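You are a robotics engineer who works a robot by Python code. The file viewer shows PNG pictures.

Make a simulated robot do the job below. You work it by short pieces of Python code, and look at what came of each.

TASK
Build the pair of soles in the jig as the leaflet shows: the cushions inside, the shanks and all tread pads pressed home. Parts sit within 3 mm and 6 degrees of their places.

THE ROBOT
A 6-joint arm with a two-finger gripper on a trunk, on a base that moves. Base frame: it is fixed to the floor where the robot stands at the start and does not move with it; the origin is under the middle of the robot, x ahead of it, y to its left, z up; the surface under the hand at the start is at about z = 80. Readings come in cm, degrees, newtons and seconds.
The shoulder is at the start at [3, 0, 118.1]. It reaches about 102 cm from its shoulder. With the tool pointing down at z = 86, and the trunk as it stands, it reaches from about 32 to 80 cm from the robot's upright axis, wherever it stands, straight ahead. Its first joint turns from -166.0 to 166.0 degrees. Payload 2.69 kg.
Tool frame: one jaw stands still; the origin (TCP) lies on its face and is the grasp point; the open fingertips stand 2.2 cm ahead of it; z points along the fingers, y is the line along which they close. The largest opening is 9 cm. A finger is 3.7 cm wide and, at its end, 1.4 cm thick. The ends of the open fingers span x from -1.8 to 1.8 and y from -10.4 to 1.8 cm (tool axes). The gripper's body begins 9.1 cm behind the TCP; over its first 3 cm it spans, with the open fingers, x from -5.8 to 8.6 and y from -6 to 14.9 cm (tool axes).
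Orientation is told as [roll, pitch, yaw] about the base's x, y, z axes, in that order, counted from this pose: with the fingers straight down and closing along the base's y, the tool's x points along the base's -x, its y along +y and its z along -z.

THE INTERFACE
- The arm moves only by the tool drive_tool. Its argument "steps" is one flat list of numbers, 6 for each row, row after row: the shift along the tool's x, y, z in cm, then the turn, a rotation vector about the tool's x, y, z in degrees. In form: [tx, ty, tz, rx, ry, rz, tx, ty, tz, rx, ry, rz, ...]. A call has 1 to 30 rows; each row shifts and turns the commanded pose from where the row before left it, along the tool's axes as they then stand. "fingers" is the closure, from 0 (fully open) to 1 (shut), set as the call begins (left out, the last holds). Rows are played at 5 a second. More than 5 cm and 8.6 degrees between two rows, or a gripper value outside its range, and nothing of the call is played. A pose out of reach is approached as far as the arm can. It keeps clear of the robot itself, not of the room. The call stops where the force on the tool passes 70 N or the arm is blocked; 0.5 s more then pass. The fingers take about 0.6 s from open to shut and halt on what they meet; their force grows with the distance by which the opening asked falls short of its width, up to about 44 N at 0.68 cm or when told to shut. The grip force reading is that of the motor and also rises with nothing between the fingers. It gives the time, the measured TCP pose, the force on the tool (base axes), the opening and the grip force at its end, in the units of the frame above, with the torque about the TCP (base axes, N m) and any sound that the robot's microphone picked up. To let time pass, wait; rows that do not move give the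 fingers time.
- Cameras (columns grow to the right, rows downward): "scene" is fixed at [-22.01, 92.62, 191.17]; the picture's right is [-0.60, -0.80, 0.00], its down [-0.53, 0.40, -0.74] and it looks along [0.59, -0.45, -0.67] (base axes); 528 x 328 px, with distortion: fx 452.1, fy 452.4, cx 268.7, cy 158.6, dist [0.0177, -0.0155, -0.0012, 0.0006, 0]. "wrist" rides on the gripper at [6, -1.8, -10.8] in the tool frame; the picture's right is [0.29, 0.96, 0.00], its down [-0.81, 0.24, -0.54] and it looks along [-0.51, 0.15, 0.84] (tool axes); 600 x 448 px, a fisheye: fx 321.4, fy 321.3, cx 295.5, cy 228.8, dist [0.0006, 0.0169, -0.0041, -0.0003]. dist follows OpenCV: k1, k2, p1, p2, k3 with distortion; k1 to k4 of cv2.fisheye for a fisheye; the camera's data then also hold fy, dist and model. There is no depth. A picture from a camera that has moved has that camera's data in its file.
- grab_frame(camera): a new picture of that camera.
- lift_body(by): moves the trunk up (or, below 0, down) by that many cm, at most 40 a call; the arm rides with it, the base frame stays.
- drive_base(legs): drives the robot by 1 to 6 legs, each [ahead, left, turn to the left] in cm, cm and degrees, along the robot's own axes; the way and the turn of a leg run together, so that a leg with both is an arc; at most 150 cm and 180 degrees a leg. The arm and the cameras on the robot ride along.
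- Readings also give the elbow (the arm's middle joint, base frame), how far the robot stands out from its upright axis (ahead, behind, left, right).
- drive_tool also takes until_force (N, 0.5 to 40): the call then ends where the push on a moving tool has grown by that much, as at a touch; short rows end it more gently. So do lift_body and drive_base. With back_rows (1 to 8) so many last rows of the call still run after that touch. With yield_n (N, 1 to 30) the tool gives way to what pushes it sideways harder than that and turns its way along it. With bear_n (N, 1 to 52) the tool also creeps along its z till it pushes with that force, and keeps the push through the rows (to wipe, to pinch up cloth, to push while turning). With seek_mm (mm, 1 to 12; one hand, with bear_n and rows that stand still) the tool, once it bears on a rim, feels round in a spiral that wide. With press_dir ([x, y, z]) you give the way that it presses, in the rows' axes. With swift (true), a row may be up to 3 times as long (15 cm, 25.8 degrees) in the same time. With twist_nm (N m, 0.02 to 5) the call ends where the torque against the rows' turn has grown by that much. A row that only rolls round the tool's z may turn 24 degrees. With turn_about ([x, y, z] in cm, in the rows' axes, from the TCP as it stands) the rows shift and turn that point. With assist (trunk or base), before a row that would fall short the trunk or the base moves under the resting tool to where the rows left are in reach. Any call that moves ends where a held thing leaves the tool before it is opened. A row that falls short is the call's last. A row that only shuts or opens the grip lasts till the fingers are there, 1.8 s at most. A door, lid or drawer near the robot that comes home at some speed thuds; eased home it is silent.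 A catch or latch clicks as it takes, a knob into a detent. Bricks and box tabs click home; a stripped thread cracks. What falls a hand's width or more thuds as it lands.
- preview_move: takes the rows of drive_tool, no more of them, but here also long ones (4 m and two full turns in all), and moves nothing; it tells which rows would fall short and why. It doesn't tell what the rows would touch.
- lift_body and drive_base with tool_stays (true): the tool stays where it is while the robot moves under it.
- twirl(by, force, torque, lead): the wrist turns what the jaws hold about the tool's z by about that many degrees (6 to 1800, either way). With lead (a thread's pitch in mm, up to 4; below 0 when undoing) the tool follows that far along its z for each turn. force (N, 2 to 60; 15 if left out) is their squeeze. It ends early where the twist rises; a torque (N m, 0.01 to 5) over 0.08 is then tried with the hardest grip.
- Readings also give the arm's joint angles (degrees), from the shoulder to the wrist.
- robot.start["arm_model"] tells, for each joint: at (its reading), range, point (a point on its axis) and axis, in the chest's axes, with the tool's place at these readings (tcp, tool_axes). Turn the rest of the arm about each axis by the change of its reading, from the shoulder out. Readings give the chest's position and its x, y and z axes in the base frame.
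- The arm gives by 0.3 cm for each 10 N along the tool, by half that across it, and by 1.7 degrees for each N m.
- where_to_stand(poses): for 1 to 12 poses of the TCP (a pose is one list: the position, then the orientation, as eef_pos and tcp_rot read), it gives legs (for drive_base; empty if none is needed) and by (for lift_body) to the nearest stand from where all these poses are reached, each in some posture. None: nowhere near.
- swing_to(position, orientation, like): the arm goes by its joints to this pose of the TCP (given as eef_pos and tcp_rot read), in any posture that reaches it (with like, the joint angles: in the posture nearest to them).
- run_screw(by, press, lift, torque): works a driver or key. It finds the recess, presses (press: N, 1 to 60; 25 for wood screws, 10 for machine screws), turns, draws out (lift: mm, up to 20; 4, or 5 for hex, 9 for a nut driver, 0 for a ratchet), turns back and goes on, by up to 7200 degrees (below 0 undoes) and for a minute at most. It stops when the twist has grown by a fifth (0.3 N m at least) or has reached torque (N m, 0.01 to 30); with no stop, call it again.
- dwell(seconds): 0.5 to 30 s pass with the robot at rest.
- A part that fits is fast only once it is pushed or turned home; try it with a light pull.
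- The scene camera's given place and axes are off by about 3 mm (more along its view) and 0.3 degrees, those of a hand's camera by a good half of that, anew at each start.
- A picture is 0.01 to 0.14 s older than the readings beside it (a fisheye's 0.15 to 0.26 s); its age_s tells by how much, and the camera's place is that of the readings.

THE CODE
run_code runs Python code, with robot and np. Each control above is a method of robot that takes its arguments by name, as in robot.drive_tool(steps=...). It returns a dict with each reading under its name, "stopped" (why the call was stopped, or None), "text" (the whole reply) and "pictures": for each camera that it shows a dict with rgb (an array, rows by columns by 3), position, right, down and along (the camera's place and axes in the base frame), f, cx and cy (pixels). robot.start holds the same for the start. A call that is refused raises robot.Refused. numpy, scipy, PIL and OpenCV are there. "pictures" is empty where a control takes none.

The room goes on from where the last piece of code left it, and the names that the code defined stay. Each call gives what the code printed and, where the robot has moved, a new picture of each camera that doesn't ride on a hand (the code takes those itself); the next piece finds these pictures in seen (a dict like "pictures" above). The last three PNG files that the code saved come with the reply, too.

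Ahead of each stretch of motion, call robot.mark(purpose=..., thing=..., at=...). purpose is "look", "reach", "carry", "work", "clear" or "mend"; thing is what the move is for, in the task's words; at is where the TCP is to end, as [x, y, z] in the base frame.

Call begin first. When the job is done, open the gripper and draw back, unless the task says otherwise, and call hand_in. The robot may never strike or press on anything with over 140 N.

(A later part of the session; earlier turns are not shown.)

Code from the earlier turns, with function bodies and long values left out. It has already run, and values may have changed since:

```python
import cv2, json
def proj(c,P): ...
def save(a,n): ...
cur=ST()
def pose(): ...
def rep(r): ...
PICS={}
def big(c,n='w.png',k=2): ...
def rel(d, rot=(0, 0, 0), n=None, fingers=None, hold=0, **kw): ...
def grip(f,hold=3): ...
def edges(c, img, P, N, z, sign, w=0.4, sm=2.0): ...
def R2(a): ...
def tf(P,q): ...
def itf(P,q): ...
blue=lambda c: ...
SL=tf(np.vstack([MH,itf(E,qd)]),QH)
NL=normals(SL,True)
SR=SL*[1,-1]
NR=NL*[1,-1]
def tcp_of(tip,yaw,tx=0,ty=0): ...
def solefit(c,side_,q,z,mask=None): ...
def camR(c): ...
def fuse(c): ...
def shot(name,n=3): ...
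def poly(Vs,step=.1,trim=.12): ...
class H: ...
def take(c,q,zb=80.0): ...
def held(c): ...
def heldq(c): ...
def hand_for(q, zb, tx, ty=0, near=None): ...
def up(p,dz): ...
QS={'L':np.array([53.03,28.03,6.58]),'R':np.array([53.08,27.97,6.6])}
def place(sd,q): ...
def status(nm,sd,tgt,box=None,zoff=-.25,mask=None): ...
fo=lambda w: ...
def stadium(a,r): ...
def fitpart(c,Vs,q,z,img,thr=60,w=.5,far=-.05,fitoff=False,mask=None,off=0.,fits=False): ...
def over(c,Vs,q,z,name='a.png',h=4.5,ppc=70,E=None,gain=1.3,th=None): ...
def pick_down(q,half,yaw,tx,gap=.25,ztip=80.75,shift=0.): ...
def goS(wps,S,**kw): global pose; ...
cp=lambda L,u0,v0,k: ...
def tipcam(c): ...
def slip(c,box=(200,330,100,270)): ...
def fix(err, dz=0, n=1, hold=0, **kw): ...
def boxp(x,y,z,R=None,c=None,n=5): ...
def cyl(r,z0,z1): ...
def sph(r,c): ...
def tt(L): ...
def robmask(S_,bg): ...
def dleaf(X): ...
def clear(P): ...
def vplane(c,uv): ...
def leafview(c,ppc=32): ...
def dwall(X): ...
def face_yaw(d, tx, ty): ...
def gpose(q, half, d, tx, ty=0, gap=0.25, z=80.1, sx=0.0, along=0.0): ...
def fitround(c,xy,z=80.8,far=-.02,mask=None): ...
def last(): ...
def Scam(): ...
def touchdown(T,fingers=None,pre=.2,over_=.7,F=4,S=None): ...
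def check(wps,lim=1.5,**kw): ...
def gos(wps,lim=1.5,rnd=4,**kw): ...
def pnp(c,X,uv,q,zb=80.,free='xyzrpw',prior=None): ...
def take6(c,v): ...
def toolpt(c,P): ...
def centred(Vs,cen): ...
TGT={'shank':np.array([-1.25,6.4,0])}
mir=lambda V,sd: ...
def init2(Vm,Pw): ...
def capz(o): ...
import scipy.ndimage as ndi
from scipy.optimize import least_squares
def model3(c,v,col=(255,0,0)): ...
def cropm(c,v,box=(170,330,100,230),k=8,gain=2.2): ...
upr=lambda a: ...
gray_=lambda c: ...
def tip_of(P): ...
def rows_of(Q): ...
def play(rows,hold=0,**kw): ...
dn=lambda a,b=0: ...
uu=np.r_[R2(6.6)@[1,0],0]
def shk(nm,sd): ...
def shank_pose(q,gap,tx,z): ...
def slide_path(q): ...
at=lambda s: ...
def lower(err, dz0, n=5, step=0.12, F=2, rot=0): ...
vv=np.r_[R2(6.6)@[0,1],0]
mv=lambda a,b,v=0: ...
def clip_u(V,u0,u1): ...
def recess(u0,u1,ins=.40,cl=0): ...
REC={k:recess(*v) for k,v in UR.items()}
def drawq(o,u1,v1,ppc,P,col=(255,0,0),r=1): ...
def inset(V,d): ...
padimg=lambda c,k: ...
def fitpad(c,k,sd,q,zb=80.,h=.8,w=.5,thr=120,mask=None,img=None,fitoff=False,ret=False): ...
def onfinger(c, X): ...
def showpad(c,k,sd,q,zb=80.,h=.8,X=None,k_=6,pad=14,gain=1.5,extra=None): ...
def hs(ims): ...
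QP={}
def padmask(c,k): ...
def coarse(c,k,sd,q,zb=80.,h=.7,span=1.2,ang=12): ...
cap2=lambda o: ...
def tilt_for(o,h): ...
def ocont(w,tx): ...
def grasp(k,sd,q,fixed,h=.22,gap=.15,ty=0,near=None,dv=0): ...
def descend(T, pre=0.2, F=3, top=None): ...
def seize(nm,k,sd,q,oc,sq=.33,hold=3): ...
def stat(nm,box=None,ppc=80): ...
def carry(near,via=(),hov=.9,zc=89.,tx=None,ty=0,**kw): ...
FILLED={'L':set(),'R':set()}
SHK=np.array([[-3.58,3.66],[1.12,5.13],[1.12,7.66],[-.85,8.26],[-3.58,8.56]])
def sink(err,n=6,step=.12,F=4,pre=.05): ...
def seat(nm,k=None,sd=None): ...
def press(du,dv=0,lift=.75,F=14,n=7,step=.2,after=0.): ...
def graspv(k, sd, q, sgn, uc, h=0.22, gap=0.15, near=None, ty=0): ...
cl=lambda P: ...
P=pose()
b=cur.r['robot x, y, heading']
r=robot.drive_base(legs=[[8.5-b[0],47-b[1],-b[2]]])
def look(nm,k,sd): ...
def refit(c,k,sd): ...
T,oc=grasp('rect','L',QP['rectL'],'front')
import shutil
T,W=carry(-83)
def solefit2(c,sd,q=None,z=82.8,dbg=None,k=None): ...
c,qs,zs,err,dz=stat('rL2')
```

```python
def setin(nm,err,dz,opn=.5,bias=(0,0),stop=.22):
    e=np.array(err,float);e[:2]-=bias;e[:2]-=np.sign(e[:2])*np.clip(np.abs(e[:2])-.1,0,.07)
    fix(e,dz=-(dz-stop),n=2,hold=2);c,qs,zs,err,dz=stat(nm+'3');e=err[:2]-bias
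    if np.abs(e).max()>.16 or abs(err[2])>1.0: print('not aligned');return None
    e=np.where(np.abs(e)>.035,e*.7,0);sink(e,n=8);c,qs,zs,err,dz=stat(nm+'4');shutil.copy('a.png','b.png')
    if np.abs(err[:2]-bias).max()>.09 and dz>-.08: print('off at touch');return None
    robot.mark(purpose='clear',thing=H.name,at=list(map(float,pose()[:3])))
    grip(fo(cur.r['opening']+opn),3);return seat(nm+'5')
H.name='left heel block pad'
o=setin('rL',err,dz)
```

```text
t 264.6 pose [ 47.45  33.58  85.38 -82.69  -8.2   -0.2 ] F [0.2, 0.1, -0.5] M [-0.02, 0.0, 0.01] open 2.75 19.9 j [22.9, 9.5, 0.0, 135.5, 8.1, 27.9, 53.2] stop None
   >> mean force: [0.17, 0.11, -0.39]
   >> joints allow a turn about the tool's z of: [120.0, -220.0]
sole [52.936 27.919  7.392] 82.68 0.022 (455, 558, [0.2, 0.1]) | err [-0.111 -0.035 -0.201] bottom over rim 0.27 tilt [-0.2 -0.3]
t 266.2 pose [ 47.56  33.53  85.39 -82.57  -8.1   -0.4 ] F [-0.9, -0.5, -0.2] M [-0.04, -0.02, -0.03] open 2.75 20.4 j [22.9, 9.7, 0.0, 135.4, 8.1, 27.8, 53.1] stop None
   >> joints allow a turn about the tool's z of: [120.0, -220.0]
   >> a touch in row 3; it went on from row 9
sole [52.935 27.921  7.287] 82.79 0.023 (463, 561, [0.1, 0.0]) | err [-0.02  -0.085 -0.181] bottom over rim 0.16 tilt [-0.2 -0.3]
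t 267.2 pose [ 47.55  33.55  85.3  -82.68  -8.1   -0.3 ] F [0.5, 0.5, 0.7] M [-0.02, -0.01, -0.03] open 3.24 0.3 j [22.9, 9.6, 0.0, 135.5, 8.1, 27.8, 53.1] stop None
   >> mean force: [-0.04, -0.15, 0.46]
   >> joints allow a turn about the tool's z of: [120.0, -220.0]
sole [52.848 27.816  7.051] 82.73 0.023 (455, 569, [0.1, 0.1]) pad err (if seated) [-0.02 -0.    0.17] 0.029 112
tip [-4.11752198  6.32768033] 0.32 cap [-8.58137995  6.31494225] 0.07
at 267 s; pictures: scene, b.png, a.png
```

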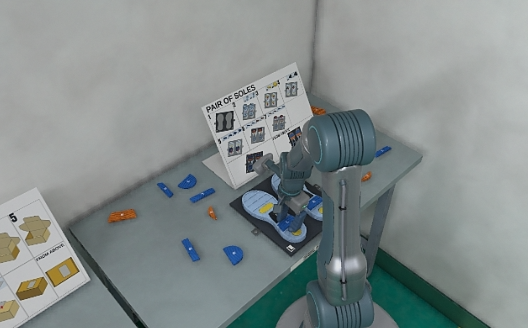

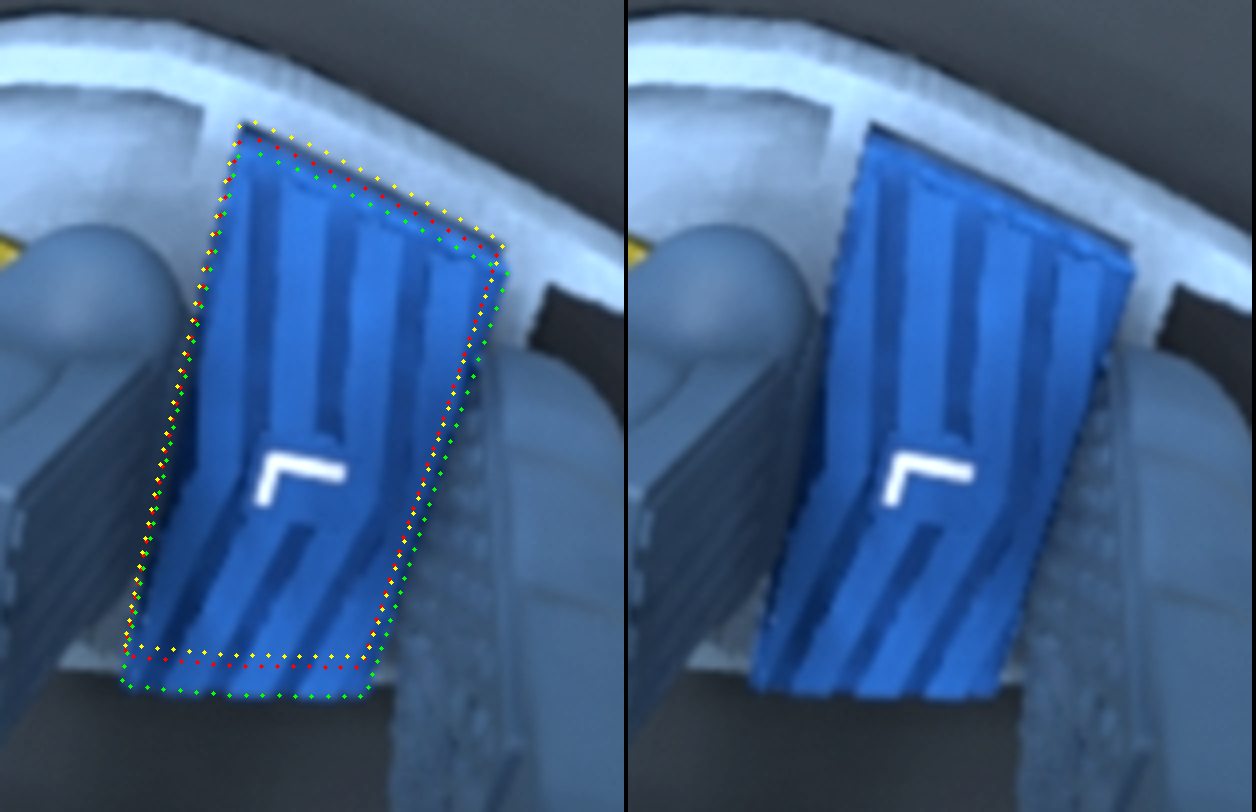

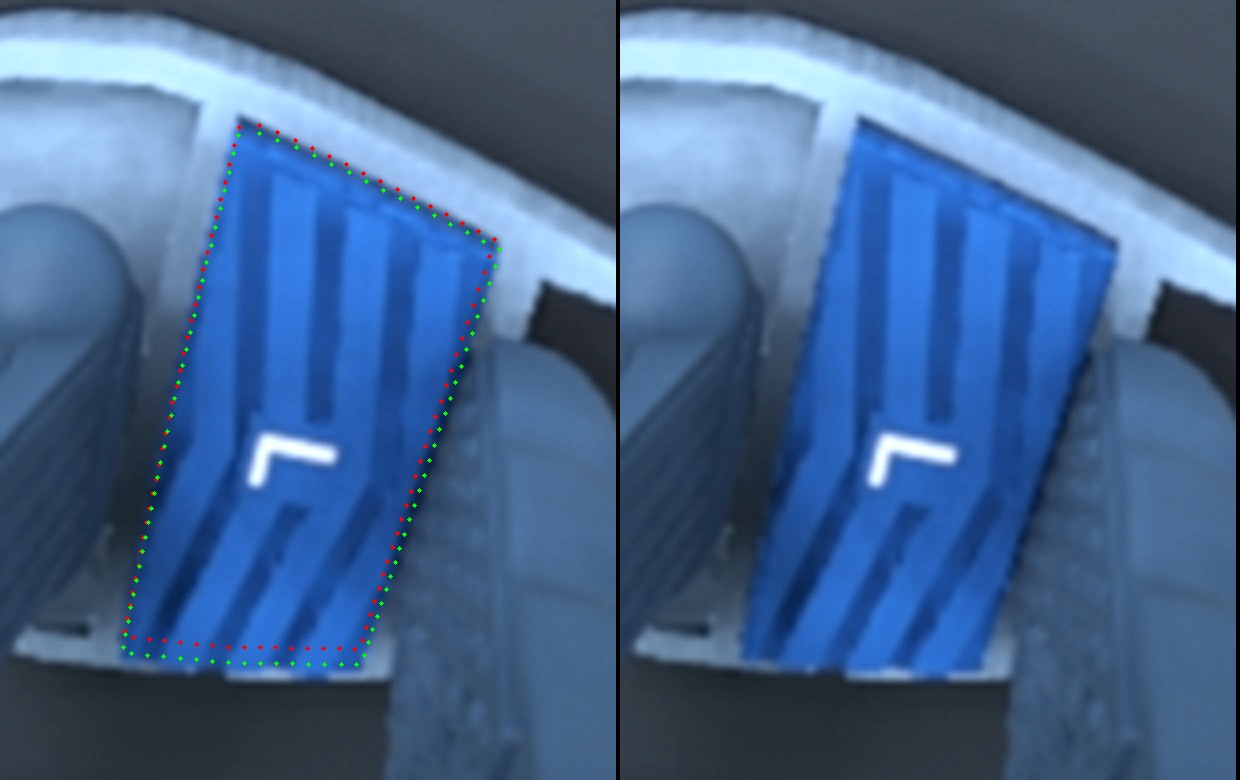

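```python
robot.mark(purpose='work',thing='left heel block pad',at=[46,33.3,85.6])
r=press(-1.55,-.1,lift=.75)
assert 'snap' in r['text']
FILLED['L'].add('rect')
T,oc=grasp('half','R',QP['halfR'],'front',h=.27,near=0)
robot.mark(purpose='reach',thing='right heel pad',at=list(map(float,T[:3])))
P=pose()
gos([up(P,3),[46.5,40,89.5,-55,-7.5,0],up(T,5)+[-.3,-1.5,0,-8,0,0],up(T,2.0)],fingers=fo(oc+.6),hold=2,amax=8.3)
c=look('hR0','half','R');big(c,'b.png')
```

```text
t 269.9 pose [ 46.22  33.38  85.47 -82.68  -8.1   -0.3 ] F [0.9, 0.1, 3.0] M [0.0, -0.04, -0.02] open 3.24 0.1 j [24.2, 8.0, 0.0, 137.2, 8.5, 27.8, 51.5] stop stopped in row 11: the force on the tool changed by as much as was asked; the commanded pose now lies on the row's line, as far along as the tool got
   >> joints allow a turn about the tool's z of: [120.0, -220.0]
   >> heard: snap
   >> stopped in row 11: the force on the tool changed by as much as was asked; the commanded pose now lies on the row's line, as far along as the tool got
rows 12 leaf 17.1 lamp wall 32.5 lamp ikerr 0 jmin [ -6.1   3.3 133.2   7.8  27.6   1. ] jmax [ 24.1  12.6 136.9  12.5  37.1  51.6]
t 272.6 pose [48.1  53.99 84.71 -5.22 -7.1   0.3 ] F [0.3, 0.3, 0.5] M [0.04, -0.01, 0.02] open 5.02 0.0 j [-6.0, 11.8, 0.0, 133.7, 12.6, 33.8, 1.2] stop None
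   >> mean force: [-0.13, 0.11, -0.28]
   >> joints allow a turn about the tool's z of: [170.0, -170.0]
coarse [48.31 51.31 84.91] 0.94 fit [48.277 51.317 84.443  0.     1.   ] 0.025 195
at 273 s; pictures: scene, a.png, b.png
```

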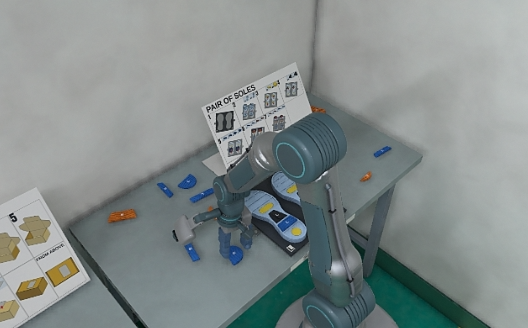

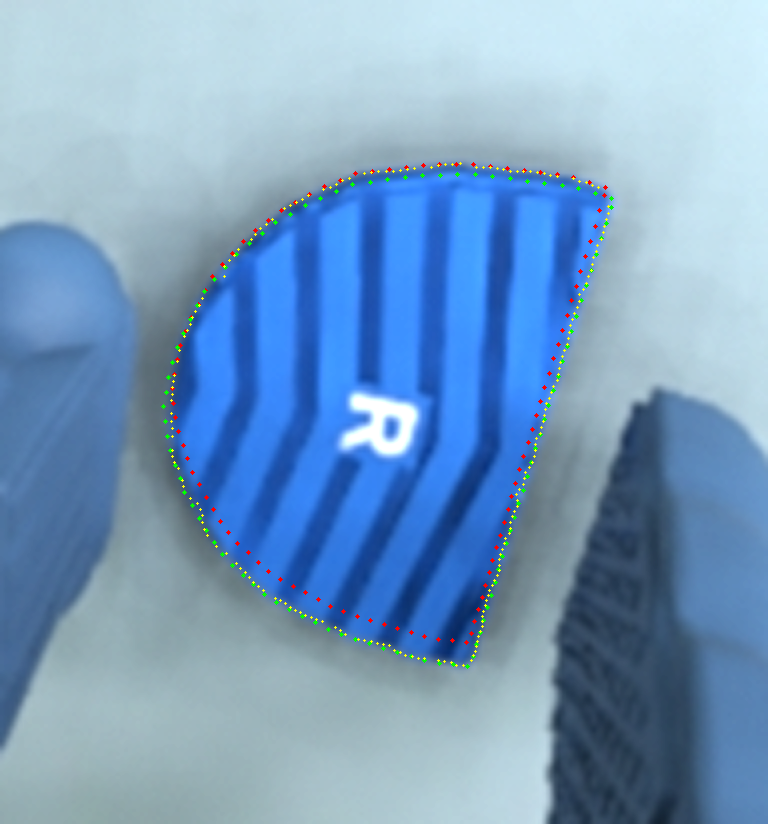

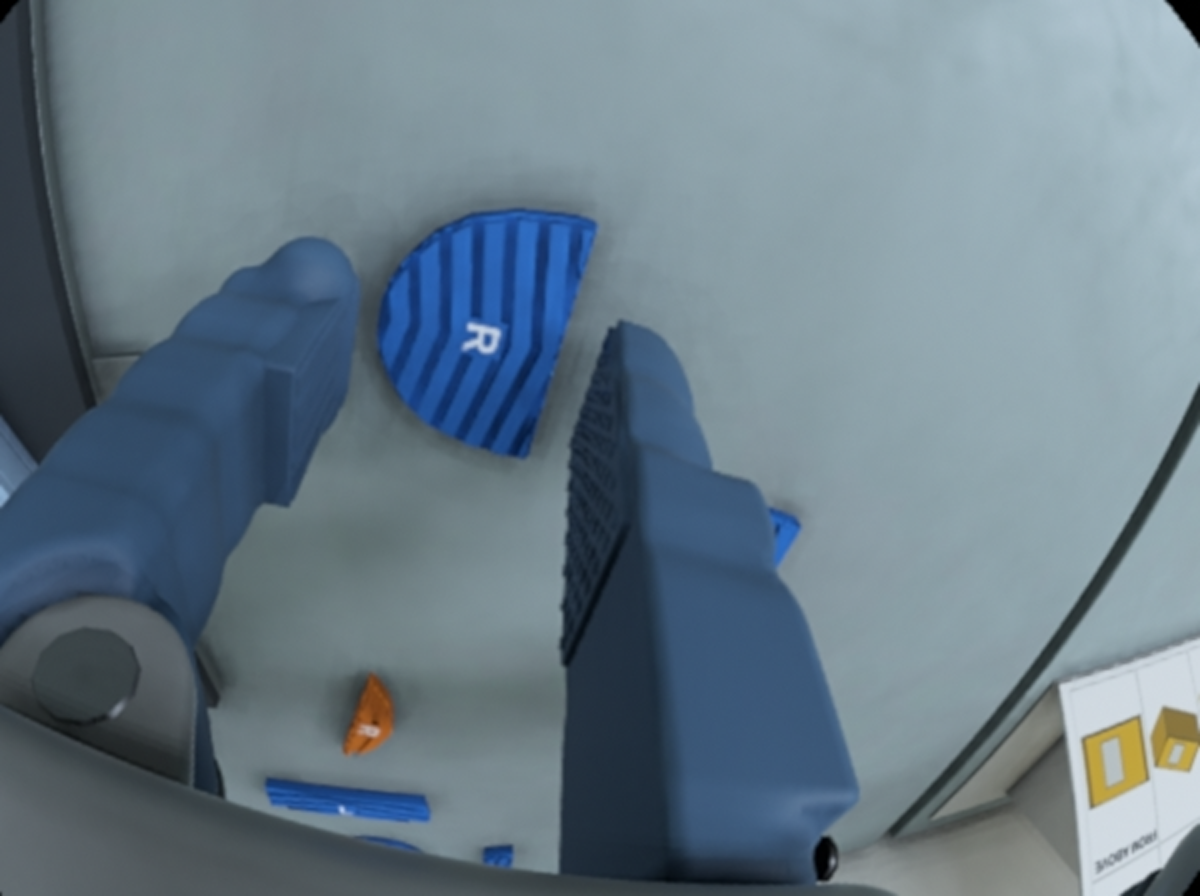

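```python
T,oc=grasp('half','R',QP['halfR'],'front',h=.27)
descend(T,pre=.15)
assert abs(pose()[2]-T[2])<.3
c=seize('hR1','half','R',QP['halfR'],oc,sq=.3);shutil.copy('a.png','b.png');H.name='right heel pad'
assert cur.r['grip_force']>8 and cur.r['wrist_force'][2]<7
T,W=carry(-83);print(np.round(T,2))
robot.mark(purpose='carry',thing=H.name,at=list(map(float,T[:3])))
gos(W,hold=2,amax=8.3)
c,qs,zs,err,dz=stat('hR2')
```

```text
t 275.1 pose [48.48 53.67 82.41 -5.69 -6.9  -0.2 ] F [-0.4, 2.0, 3.3] M [-0.11, 0.05, -0.02] open 5.0 0.1 j [-5.9, 14.9, 0.0, 134.3, 13.4, 29.8, 0.2] stop None
   >> joints allow a turn about the tool's z of: [170.0, -170.0]
   >> a touch in row 7; it went on from row 8
z over plan -0.17
t 276.1 pose [48.38 53.62 82.39 -5.68 -6.8  -0.4 ] F [0.2, -2.6, 3.2] M [-0.05, -0.03, 0.01] open 4.45 13.0 j [-5.9, 14.7, 0.0, 134.6, 13.4, 29.6, 0.2] stop None
   >> mean force: [-0.39, -0.81, 3.65]
   >> joints allow a turn about the tool's z of: [170.0, -170.0]
capsule bottom 79.89 tip 80.12 [48.402 51.451 84.48   0.     1.   ] 0.02 142
[ 45.74  20.78  85.35 -83.36  -6.8    0.  ]
rows 12 leaf 18.5 lamp wall 33.0 lamp ikerr 0 jmin [ -5.7   6.  125.4   8.5  29.3  -0.2] jmax [ 40.3  15.2 134.5  13.6  38.4  36.4]
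t 279.0 pose [ 46.1   20.85  86.13 -83.03  -6.7    0.5 ] F [-0.4, -0.7, 0.0] M [-0.01, -0.02, 0.02] open 4.45 12.2 j [40.4, 15.2, 0.0, 125.3, 9.2, 35.5, 35.6] stop None
   >> mean force: [-0.08, -0.45, -0.55]
   >> joints allow a turn about the tool's z of: [130.0, -210.0]
sole [52.777 27.924  6.731] 82.71 0.022 (528, 584, [0.0, 0.0]) | err [ 0.379 -0.125  0.334] bottom over rim 0.86 tilt [0.1 0.8]
at 279 s; pictures: scene, b.png, a.png
```

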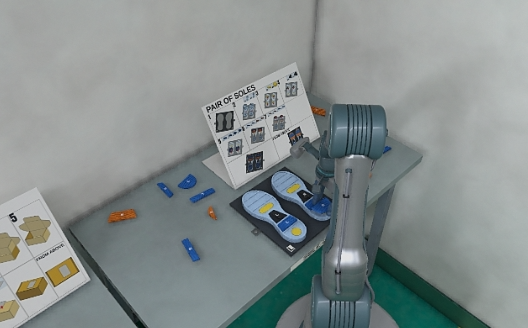

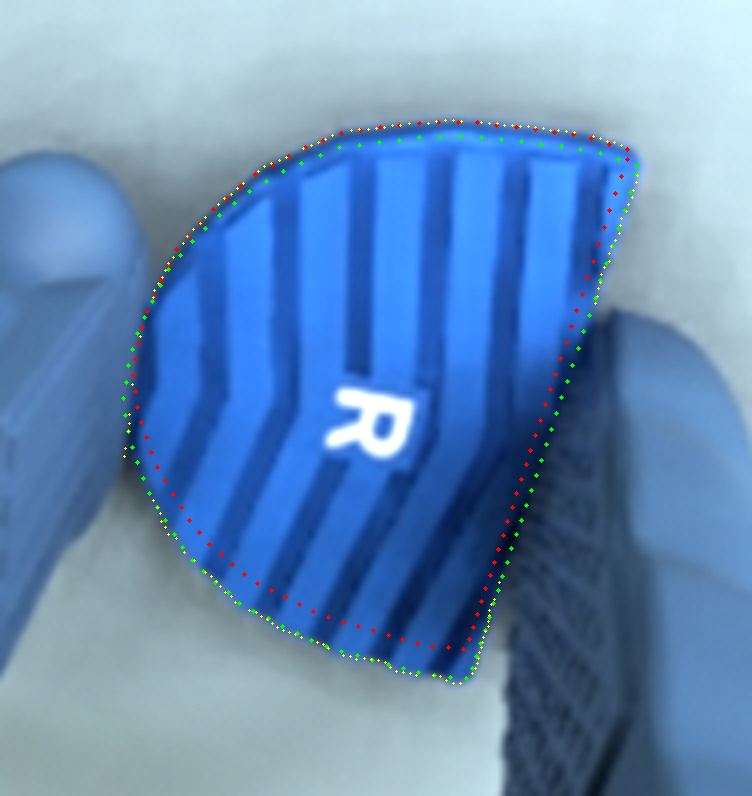

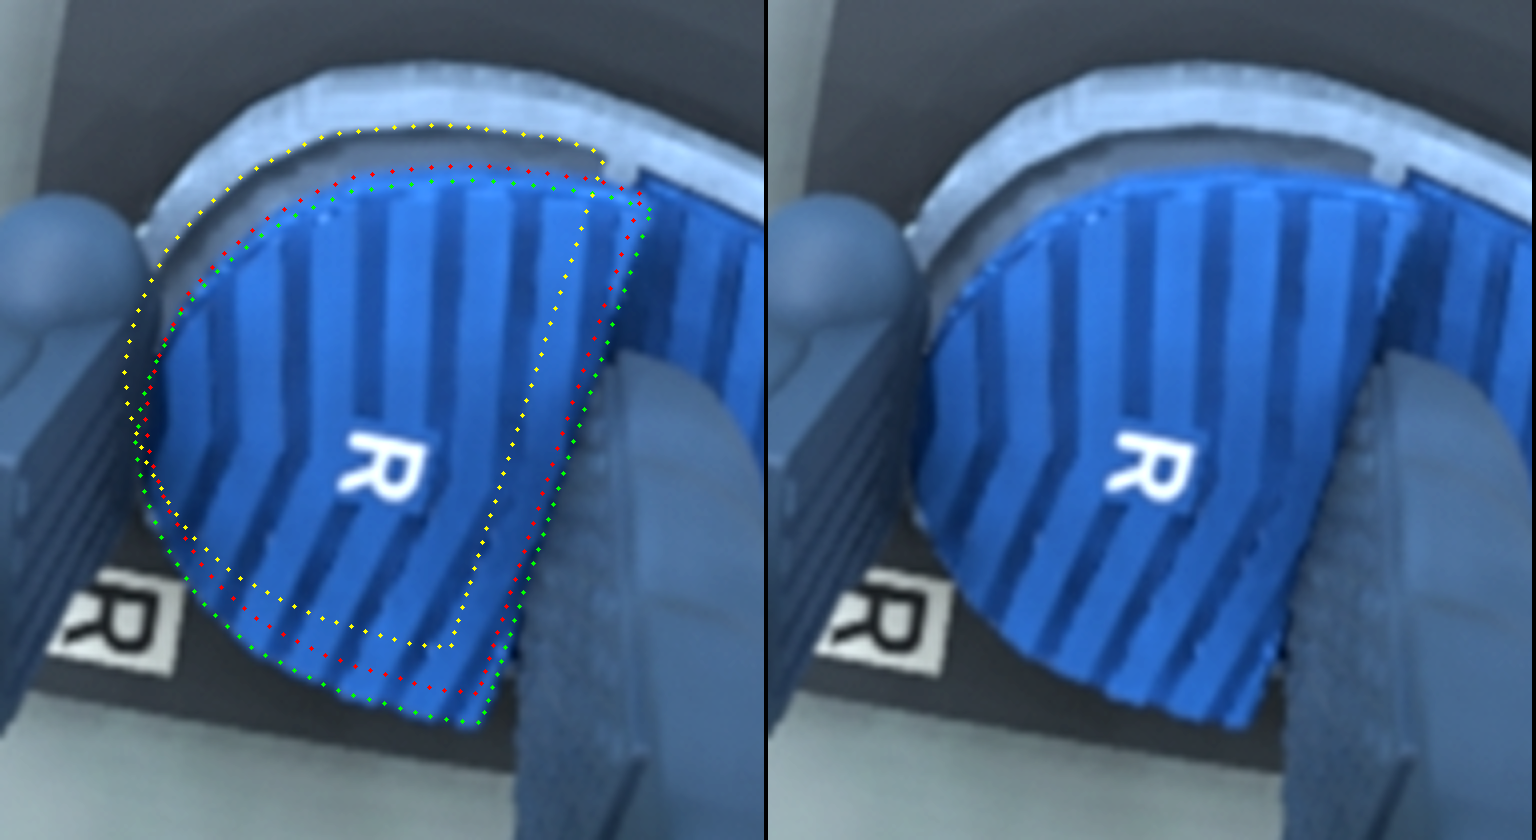

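```python
o=setin('hR',err,dz,stop=.4)
```

```text
t 279.9 pose [ 45.68  20.82  85.58 -83.53  -6.8    0.5 ] F [-0.9, 0.7, 0.3] M [-0.01, 0.0, -0.01] open 4.45 12.6 j [40.5, 15.4, 0.0, 126.0, 9.3, 34.6, 35.8] stop None
   >> mean force: [-0.01, -0.06, -0.09]
   >> joints allow a turn about the tool's z of: [130.0, -210.0]
sole [52.895 27.823  6.661] 82.71 0.023 (513, 570, [-0.0, 0.2]) | err [-0.043  0.018 -0.155] bottom over rim 0.33 tilt [0.1 0.8]
t 282.0 pose [ 45.54  20.69  85.5  -83.53  -6.8    0.5 ] F [-0.3, -3.1, 2.2] M [-0.03, -0.04, -0.01] open 4.45 12.6 j [40.6, 15.4, 0.0, 126.2, 9.4, 34.2, 35.7] stop None
   >> joints allow a turn about the tool's z of: [130.0, -210.0]
   >> a touch in row 3; it went on from row 9
sole [52.776 27.812  6.649] 82.77 0.023 (507, 572, [0.0, 0.3]) | err [-0.088  0.027 -0.133] bottom over rim 0.2 tilt [0.1 0.8]
t 283.4 pose [ 45.54  20.69  85.51 -83.54  -6.7    0.6 ] F [-0.9, 0.3, 0.8] M [0.01, -0.05, 0.0] open 4.92 0.2 j [40.6, 15.5, 0.0, 126.0, 9.4, 34.5, 35.6] stop None
   >> mean force: [-0.01, 0.7, 0.9]
   >> joints allow a turn about the tool's z of: [130.0, -210.0]
sole [52.783 27.769  6.667] 82.7 0.022 (514, 591, [0.2, 0.2]) pad err (if seated) [-0.1   0.12 -1.31] 0.036 120
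tip [-7.59653707 -6.11338836] 0.46 cap [-13.72647123  -6.1036966 ] 0.23
at 283 s; pictures: scene, b.png, a.png
```

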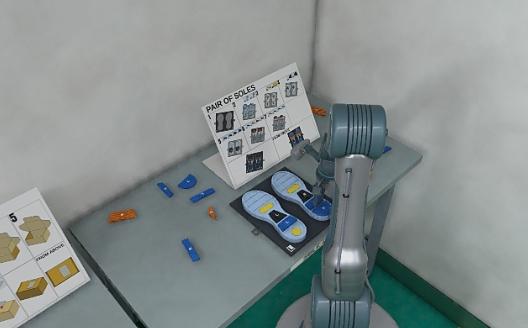

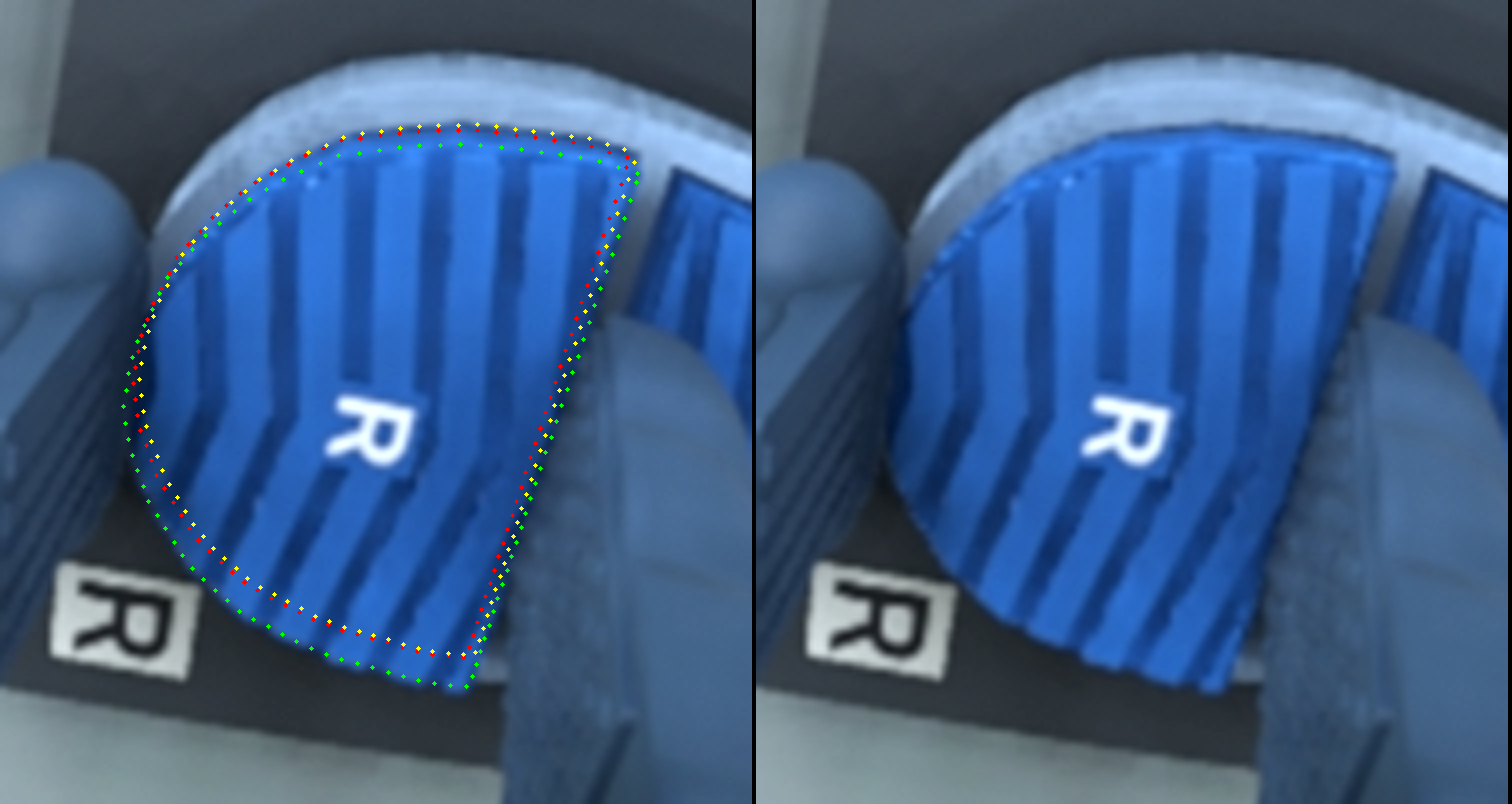

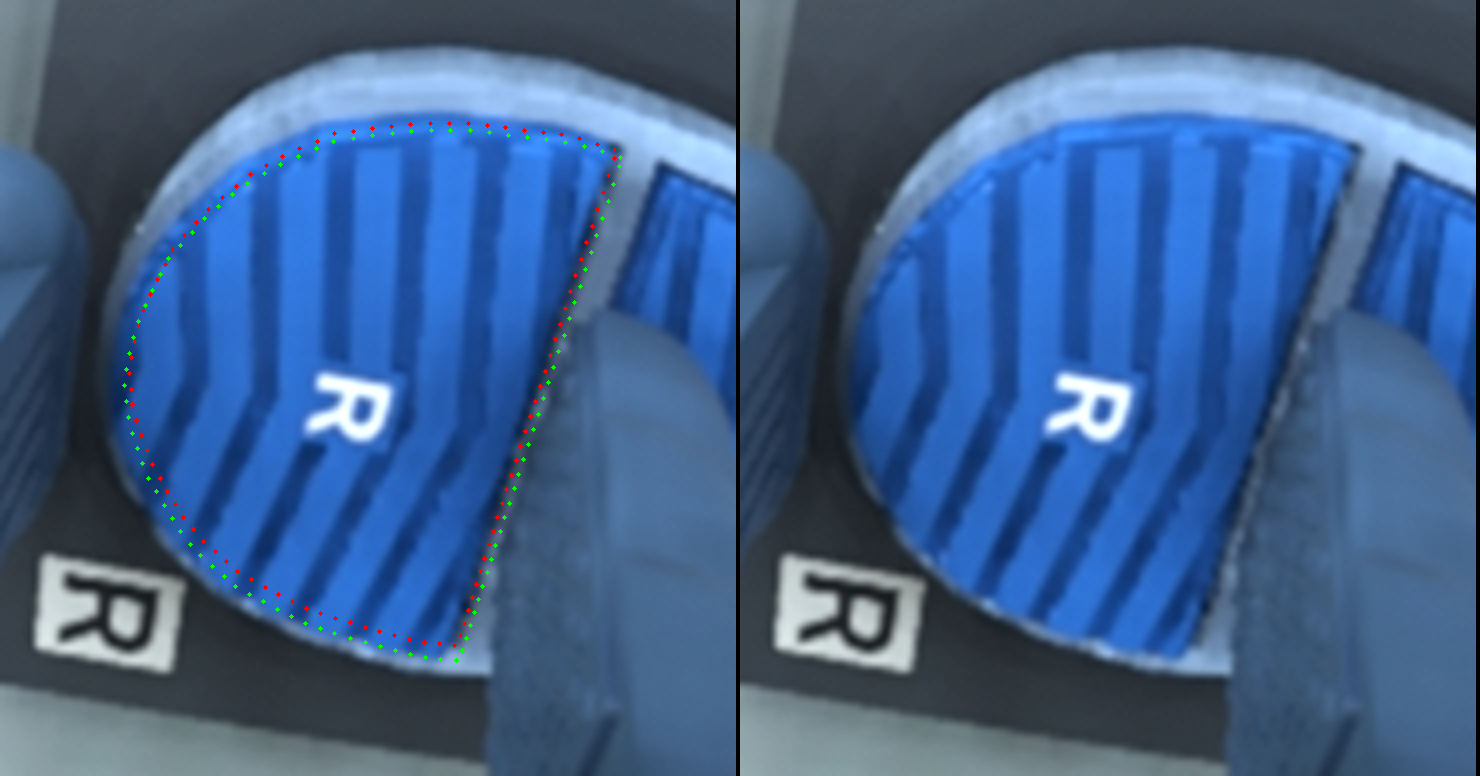

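```python
robot.mark(purpose='work',thing=H.name,at=[46,20.7,85.6])
P=pose();T0=tip_of(P)
Q=[P]+[tcp_of(T0+uu*a+vv*v+[0,0,b],P[3],P[4]+t,P[5]) for a,v,b,t in [(.05,0,.12,-1.8),(.2,0,.12,-3.6),(.35,-.02,.12,-3.8),(.47,-.04,.12,-3.8),(.55,-.05,.12,-3.8)]]
play(rows_of(Q),hold=2)
c,qs,zs,err=seat('hR6')
```

```text
t 284.9 pose [ 45.73  20.92  85.41 -83.34  -9.9    0.5 ] F [-5.4, -0.4, 1.4] M [-0.01, 0.1, 0.05] open 4.92 0.0 j [41.6, 15.0, 0.0, 127.4, 14.6, 32.0, 30.0] stop None
   >> mean force: [-5.79, -0.85, 1.52]
   >> joints allow a turn about the tool's z of: [140.0, -200.0]
sole [52.859 27.841  6.571] 82.75 0.023 (456, 581, [-0.1, 0.1]) pad err (if seated) [-0.06  0.1  -0.48] 0.034 131
tip [-7.35841945 -6.11356536] 0.41 cap [-13.51933674  -6.11845495] -0.14
at 285 s; pictures: scene, a.png
```

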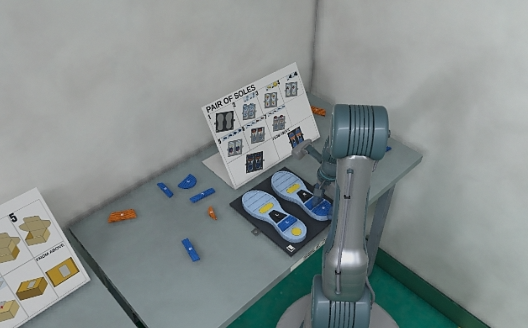

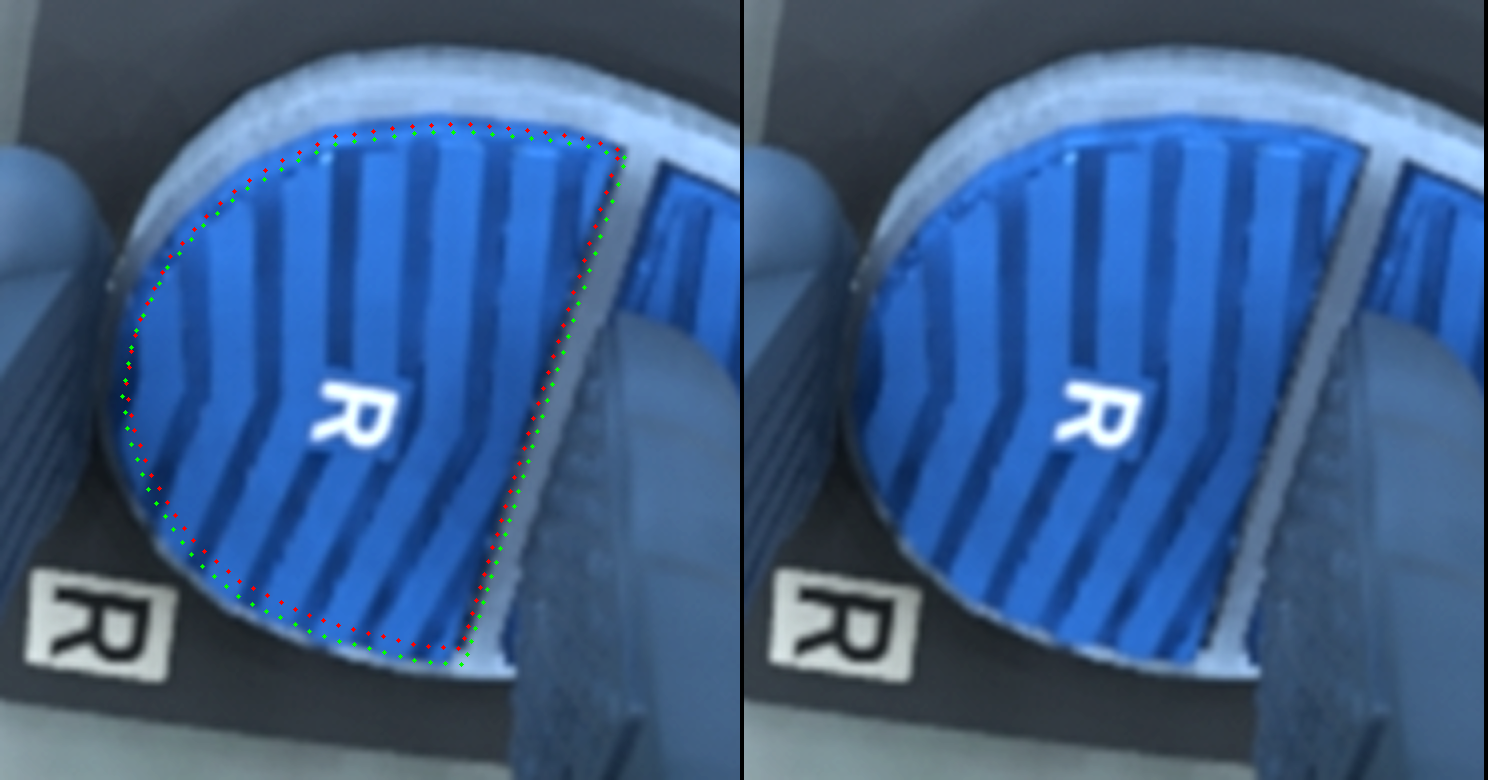

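```python
rel(-uu*.12,fingers=fo(4.48),hold=3)
c,qs,zs,err=seat('hR7')
```

```text
t 285.8 pose [ 45.69  20.91  85.39 -83.46 -10.3    0.7 ] F [-5.7, -0.8, 0.9] M [0.01, 0.12, 0.0] open 4.6 4.6 j [41.9, 15.0, 0.0, 127.6, 15.5, 31.8, 28.9] stop None
   >> mean force: [-5.43, -0.66, 0.97]
   >> joints allow a turn about the tool's z of: [140.0, -200.0]
sole [52.87  27.873  6.618] 82.79 0.023 (468, 590, [0.1, 0.2]) pad err (if seated) [0.04 0.07 0.11] 0.028 138
tip [-7.39105979 -6.10763035] 0.42 cap [-13.23185313  -6.11203523] -0.17
at 286 s; pictures: scene, a.png
```

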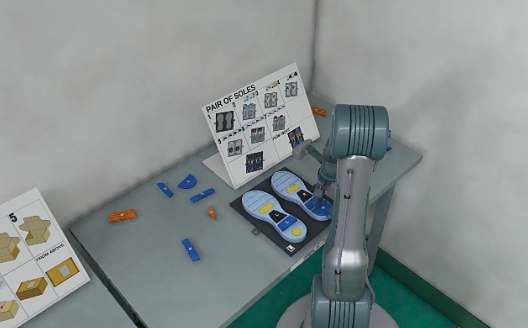

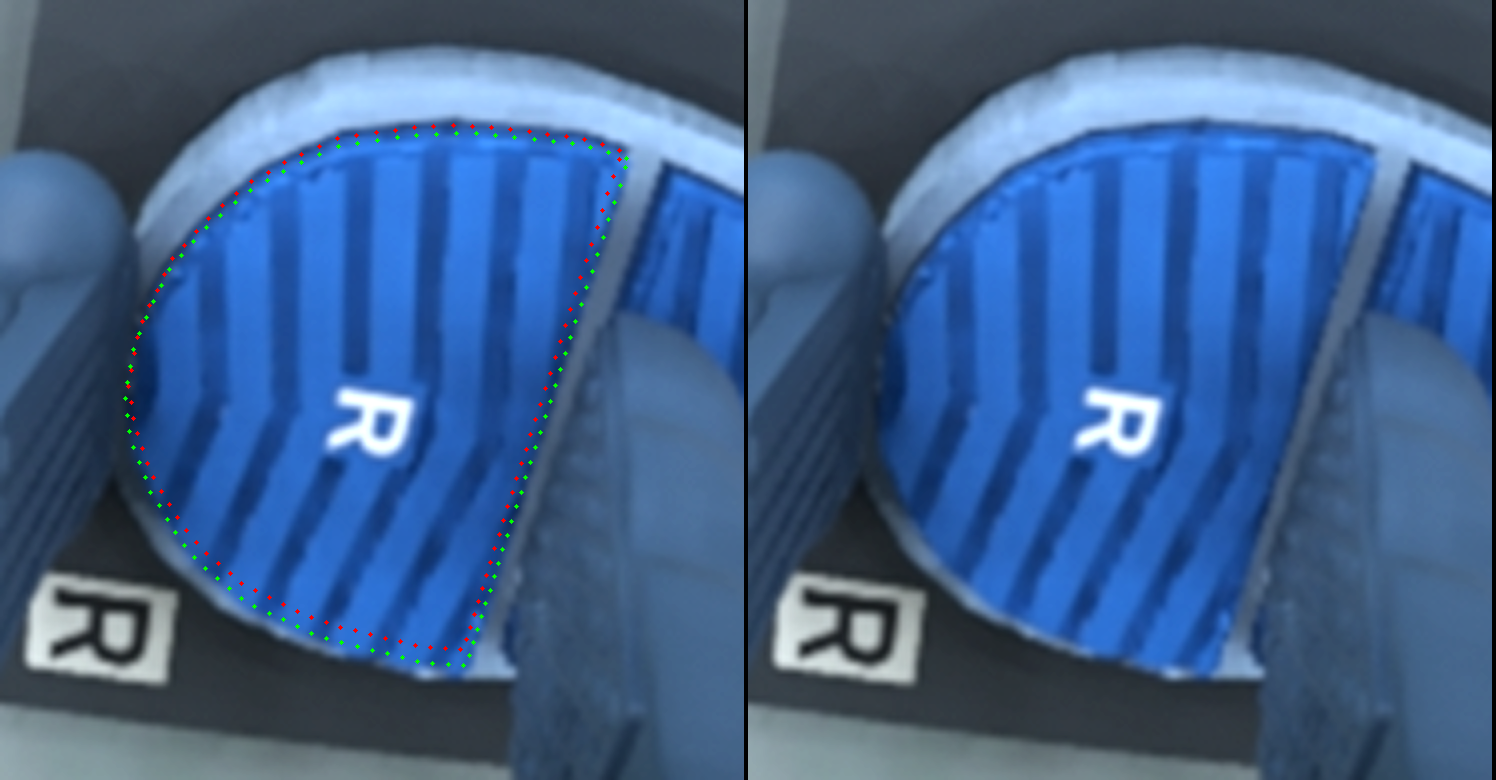

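```python
r=press(-2.35,-.1,lift=.65)
r=robot.dwell(seconds=.5);cur.r=r
c,qs,zs,err=seat('hR8')
```

```text
t 288.7 pose [ 43.45  20.48  85.6  -83.35 -10.6    0.5 ] F [0.5, 1.4, 1.8] M [-0.05, -0.02, 0.03] open 4.51 0.1 j [44.7, 13.2, 0.0, 130.1, 16.6, 31.4, 25.1] stop stopped in row 10: the force on the tool changed by as much as was asked; the commanded pose now lies on the row's line, as far along as the tool got
   >> joints allow a turn about the tool's z of: [140.0, -200.0]
   >> heard: snap
   >> stopped in row 10: the force on the tool changed by as much as was asked; the commanded pose now lies on the row's line, as far along as the tool got
sole [52.869 27.876  6.546] 82.71 0.025 (505, 646, [-0.0, 0.1]) pad err (if seated) [-0.02  0.07 -1.25] 0.018 133
tip [-9.65484583 -6.23079456] 0.57 cap [-15.40646489  -6.23622859] -0.04
at 289 s; pictures: scene, a.png
```

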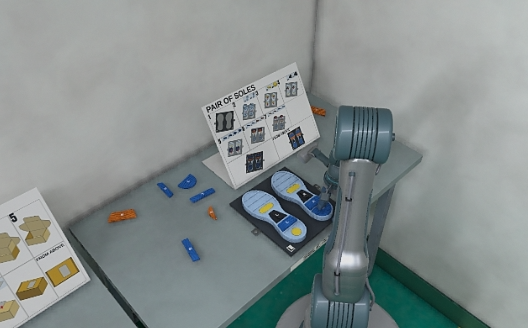

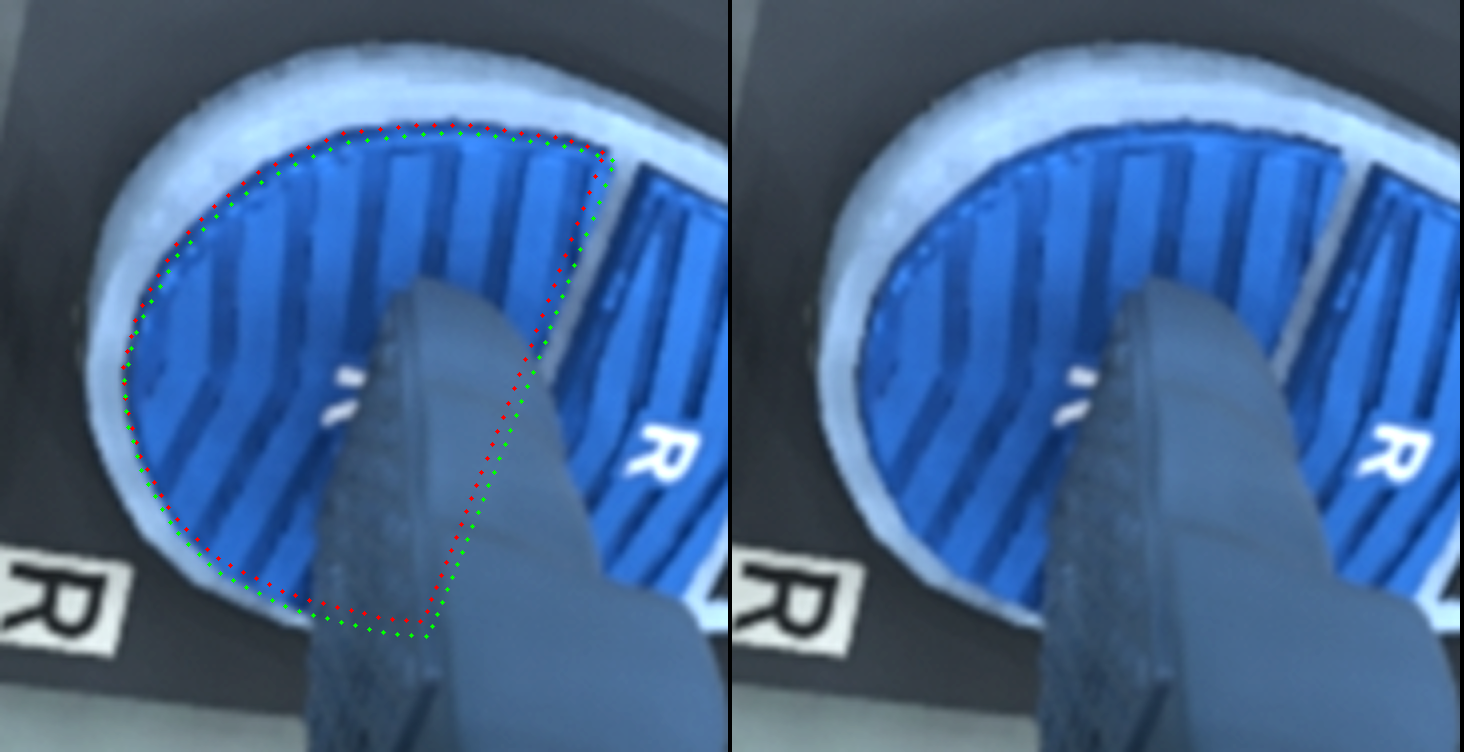

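```python
FILLED['R'].add('half')
T,oc=graspv('half','L',QP['halfL'],1,.9,near=0);print(np.round(T,2),oc)
robot.mark(purpose='reach',thing='left heel pad',at=list(map(float,T[:3])))
P=pose()
gos([up(P,3.5),[52,42,90.5,-25,-8.3,0],[72,53,89.5,15,-8.3,0],up(T,4.5)+[-1,.3,0,0,0,0],up(T,2.0)],fingers=fo(oc+.6),hold=2,amax=8.3,rnd=6)
c=look('hL0','half','L');big(c,'b.png');refit(c,'B','R');refit(c,'A','L')
```

```text
[82.48 51.28 82.53 21.   -8.28  0.  ] 6.546397419875511
rows 17 leaf 4.0 motor wall 4.1 wrist ikerr 0 jmin [ -1.6   7.9  53.7   8.1  31.5 -22.8] jmax [ 44.6  56.5 129.6  16.4  73.   26.6]
t 293.9 pose [82.73 51.2  84.26 20.56 -8.1   0.6 ] F [-0.6, 1.9, 1.0] M [-0.02, 0.02, -0.01] open 7.12 0.1 j [-0.5, 56.1, 0.0, 54.4, 7.9, 72.8, -22.5] stop None
   >> mean force: [-0.14, 0.06, -0.5]
   >> joints allow a turn about the tool's z of: [190.0, -150.0]
coarse [82.33 47.55 22.5 ] 0.97 fit [82.31  47.553 22.025  0.     1.   ] 0.019 191
B R [ 84.2   55.68 -86.5 ] 0.27 [ 84.291  55.723 -85.399   0.      1.   ] 0.023 62
A L [ 74.43  46.98 180.  ] 0.32 [ 74.326  46.961 179.      0.      1.   ] 0.015 45
at 294 s; pictures: scene, a.png, b.png
```

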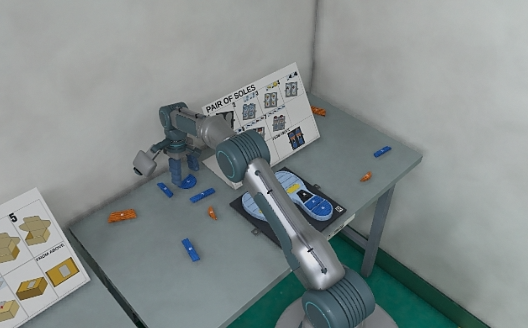

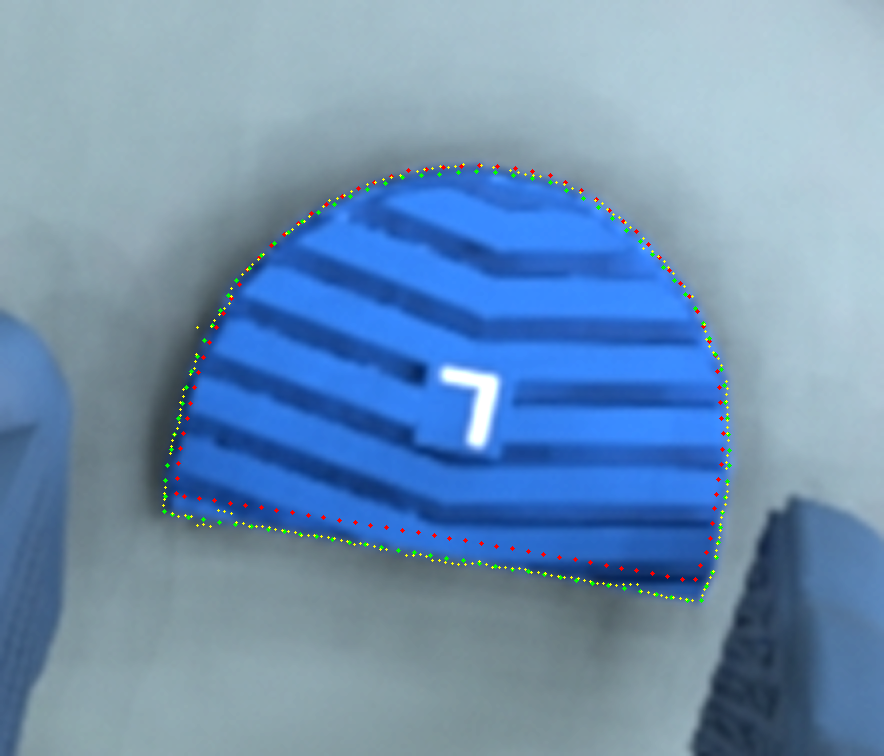

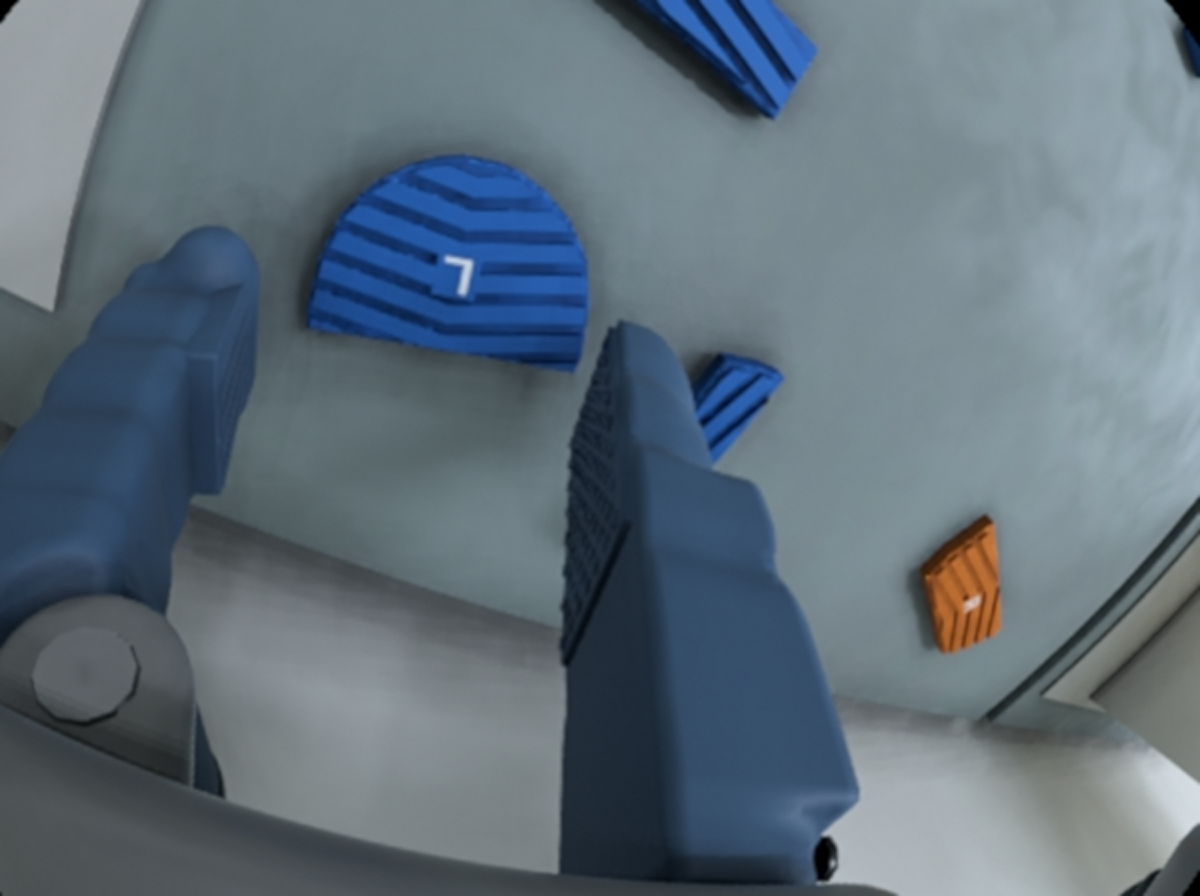

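```python
refit(c,'band','R')
T,oc=graspv('half','L',QP['halfL'],1,.95)
descend(T,pre=.15)
assert abs(pose()[2]-T[2])<.35
c=seize('hL1','half','L',QP['halfL'],oc,sq=.33);H.name='left heel pad'
```

```text
band R [ 82.12  72.12 158.5 ] 0.99 [ 82.229  72.182 158.011   0.      1.   ] 0.038 175
t 296.6 pose [81.83 51.17 82.37 22.24 -8.1  -0.5 ] F [0.9, 1.1, 2.9] M [-0.2, -0.03, 0.07] open 7.12 0.0 j [-0.5, 54.8, 0.0, 59.9, 8.3, 67.9, -24.8] stop None
   >> joints allow a turn about the tool's z of: [190.0, -140.0]
   >> a touch in row 7; it went on from row 8
z over plan -0.16
t 297.6 pose [81.73 50.96 82.58 22.42 -8.1  -0.3 ] F [-0.1, 0.1, 4.7] M [-0.28, -0.11, 0.02] open 6.49 17.0 j [-0.4, 54.8, 0.0, 59.7, 8.2, 68.2, -24.9] stop None
   >> mean force: [1.13, -1.28, 3.91]
   >> joints allow a turn about the tool's z of: [190.0, -140.0]
capsule bottom 80.1 tip 80.29 [82.185 47.711 21.126  0.     1.   ] 0.018 146
at 298 s; pictures: scene, a.png
```

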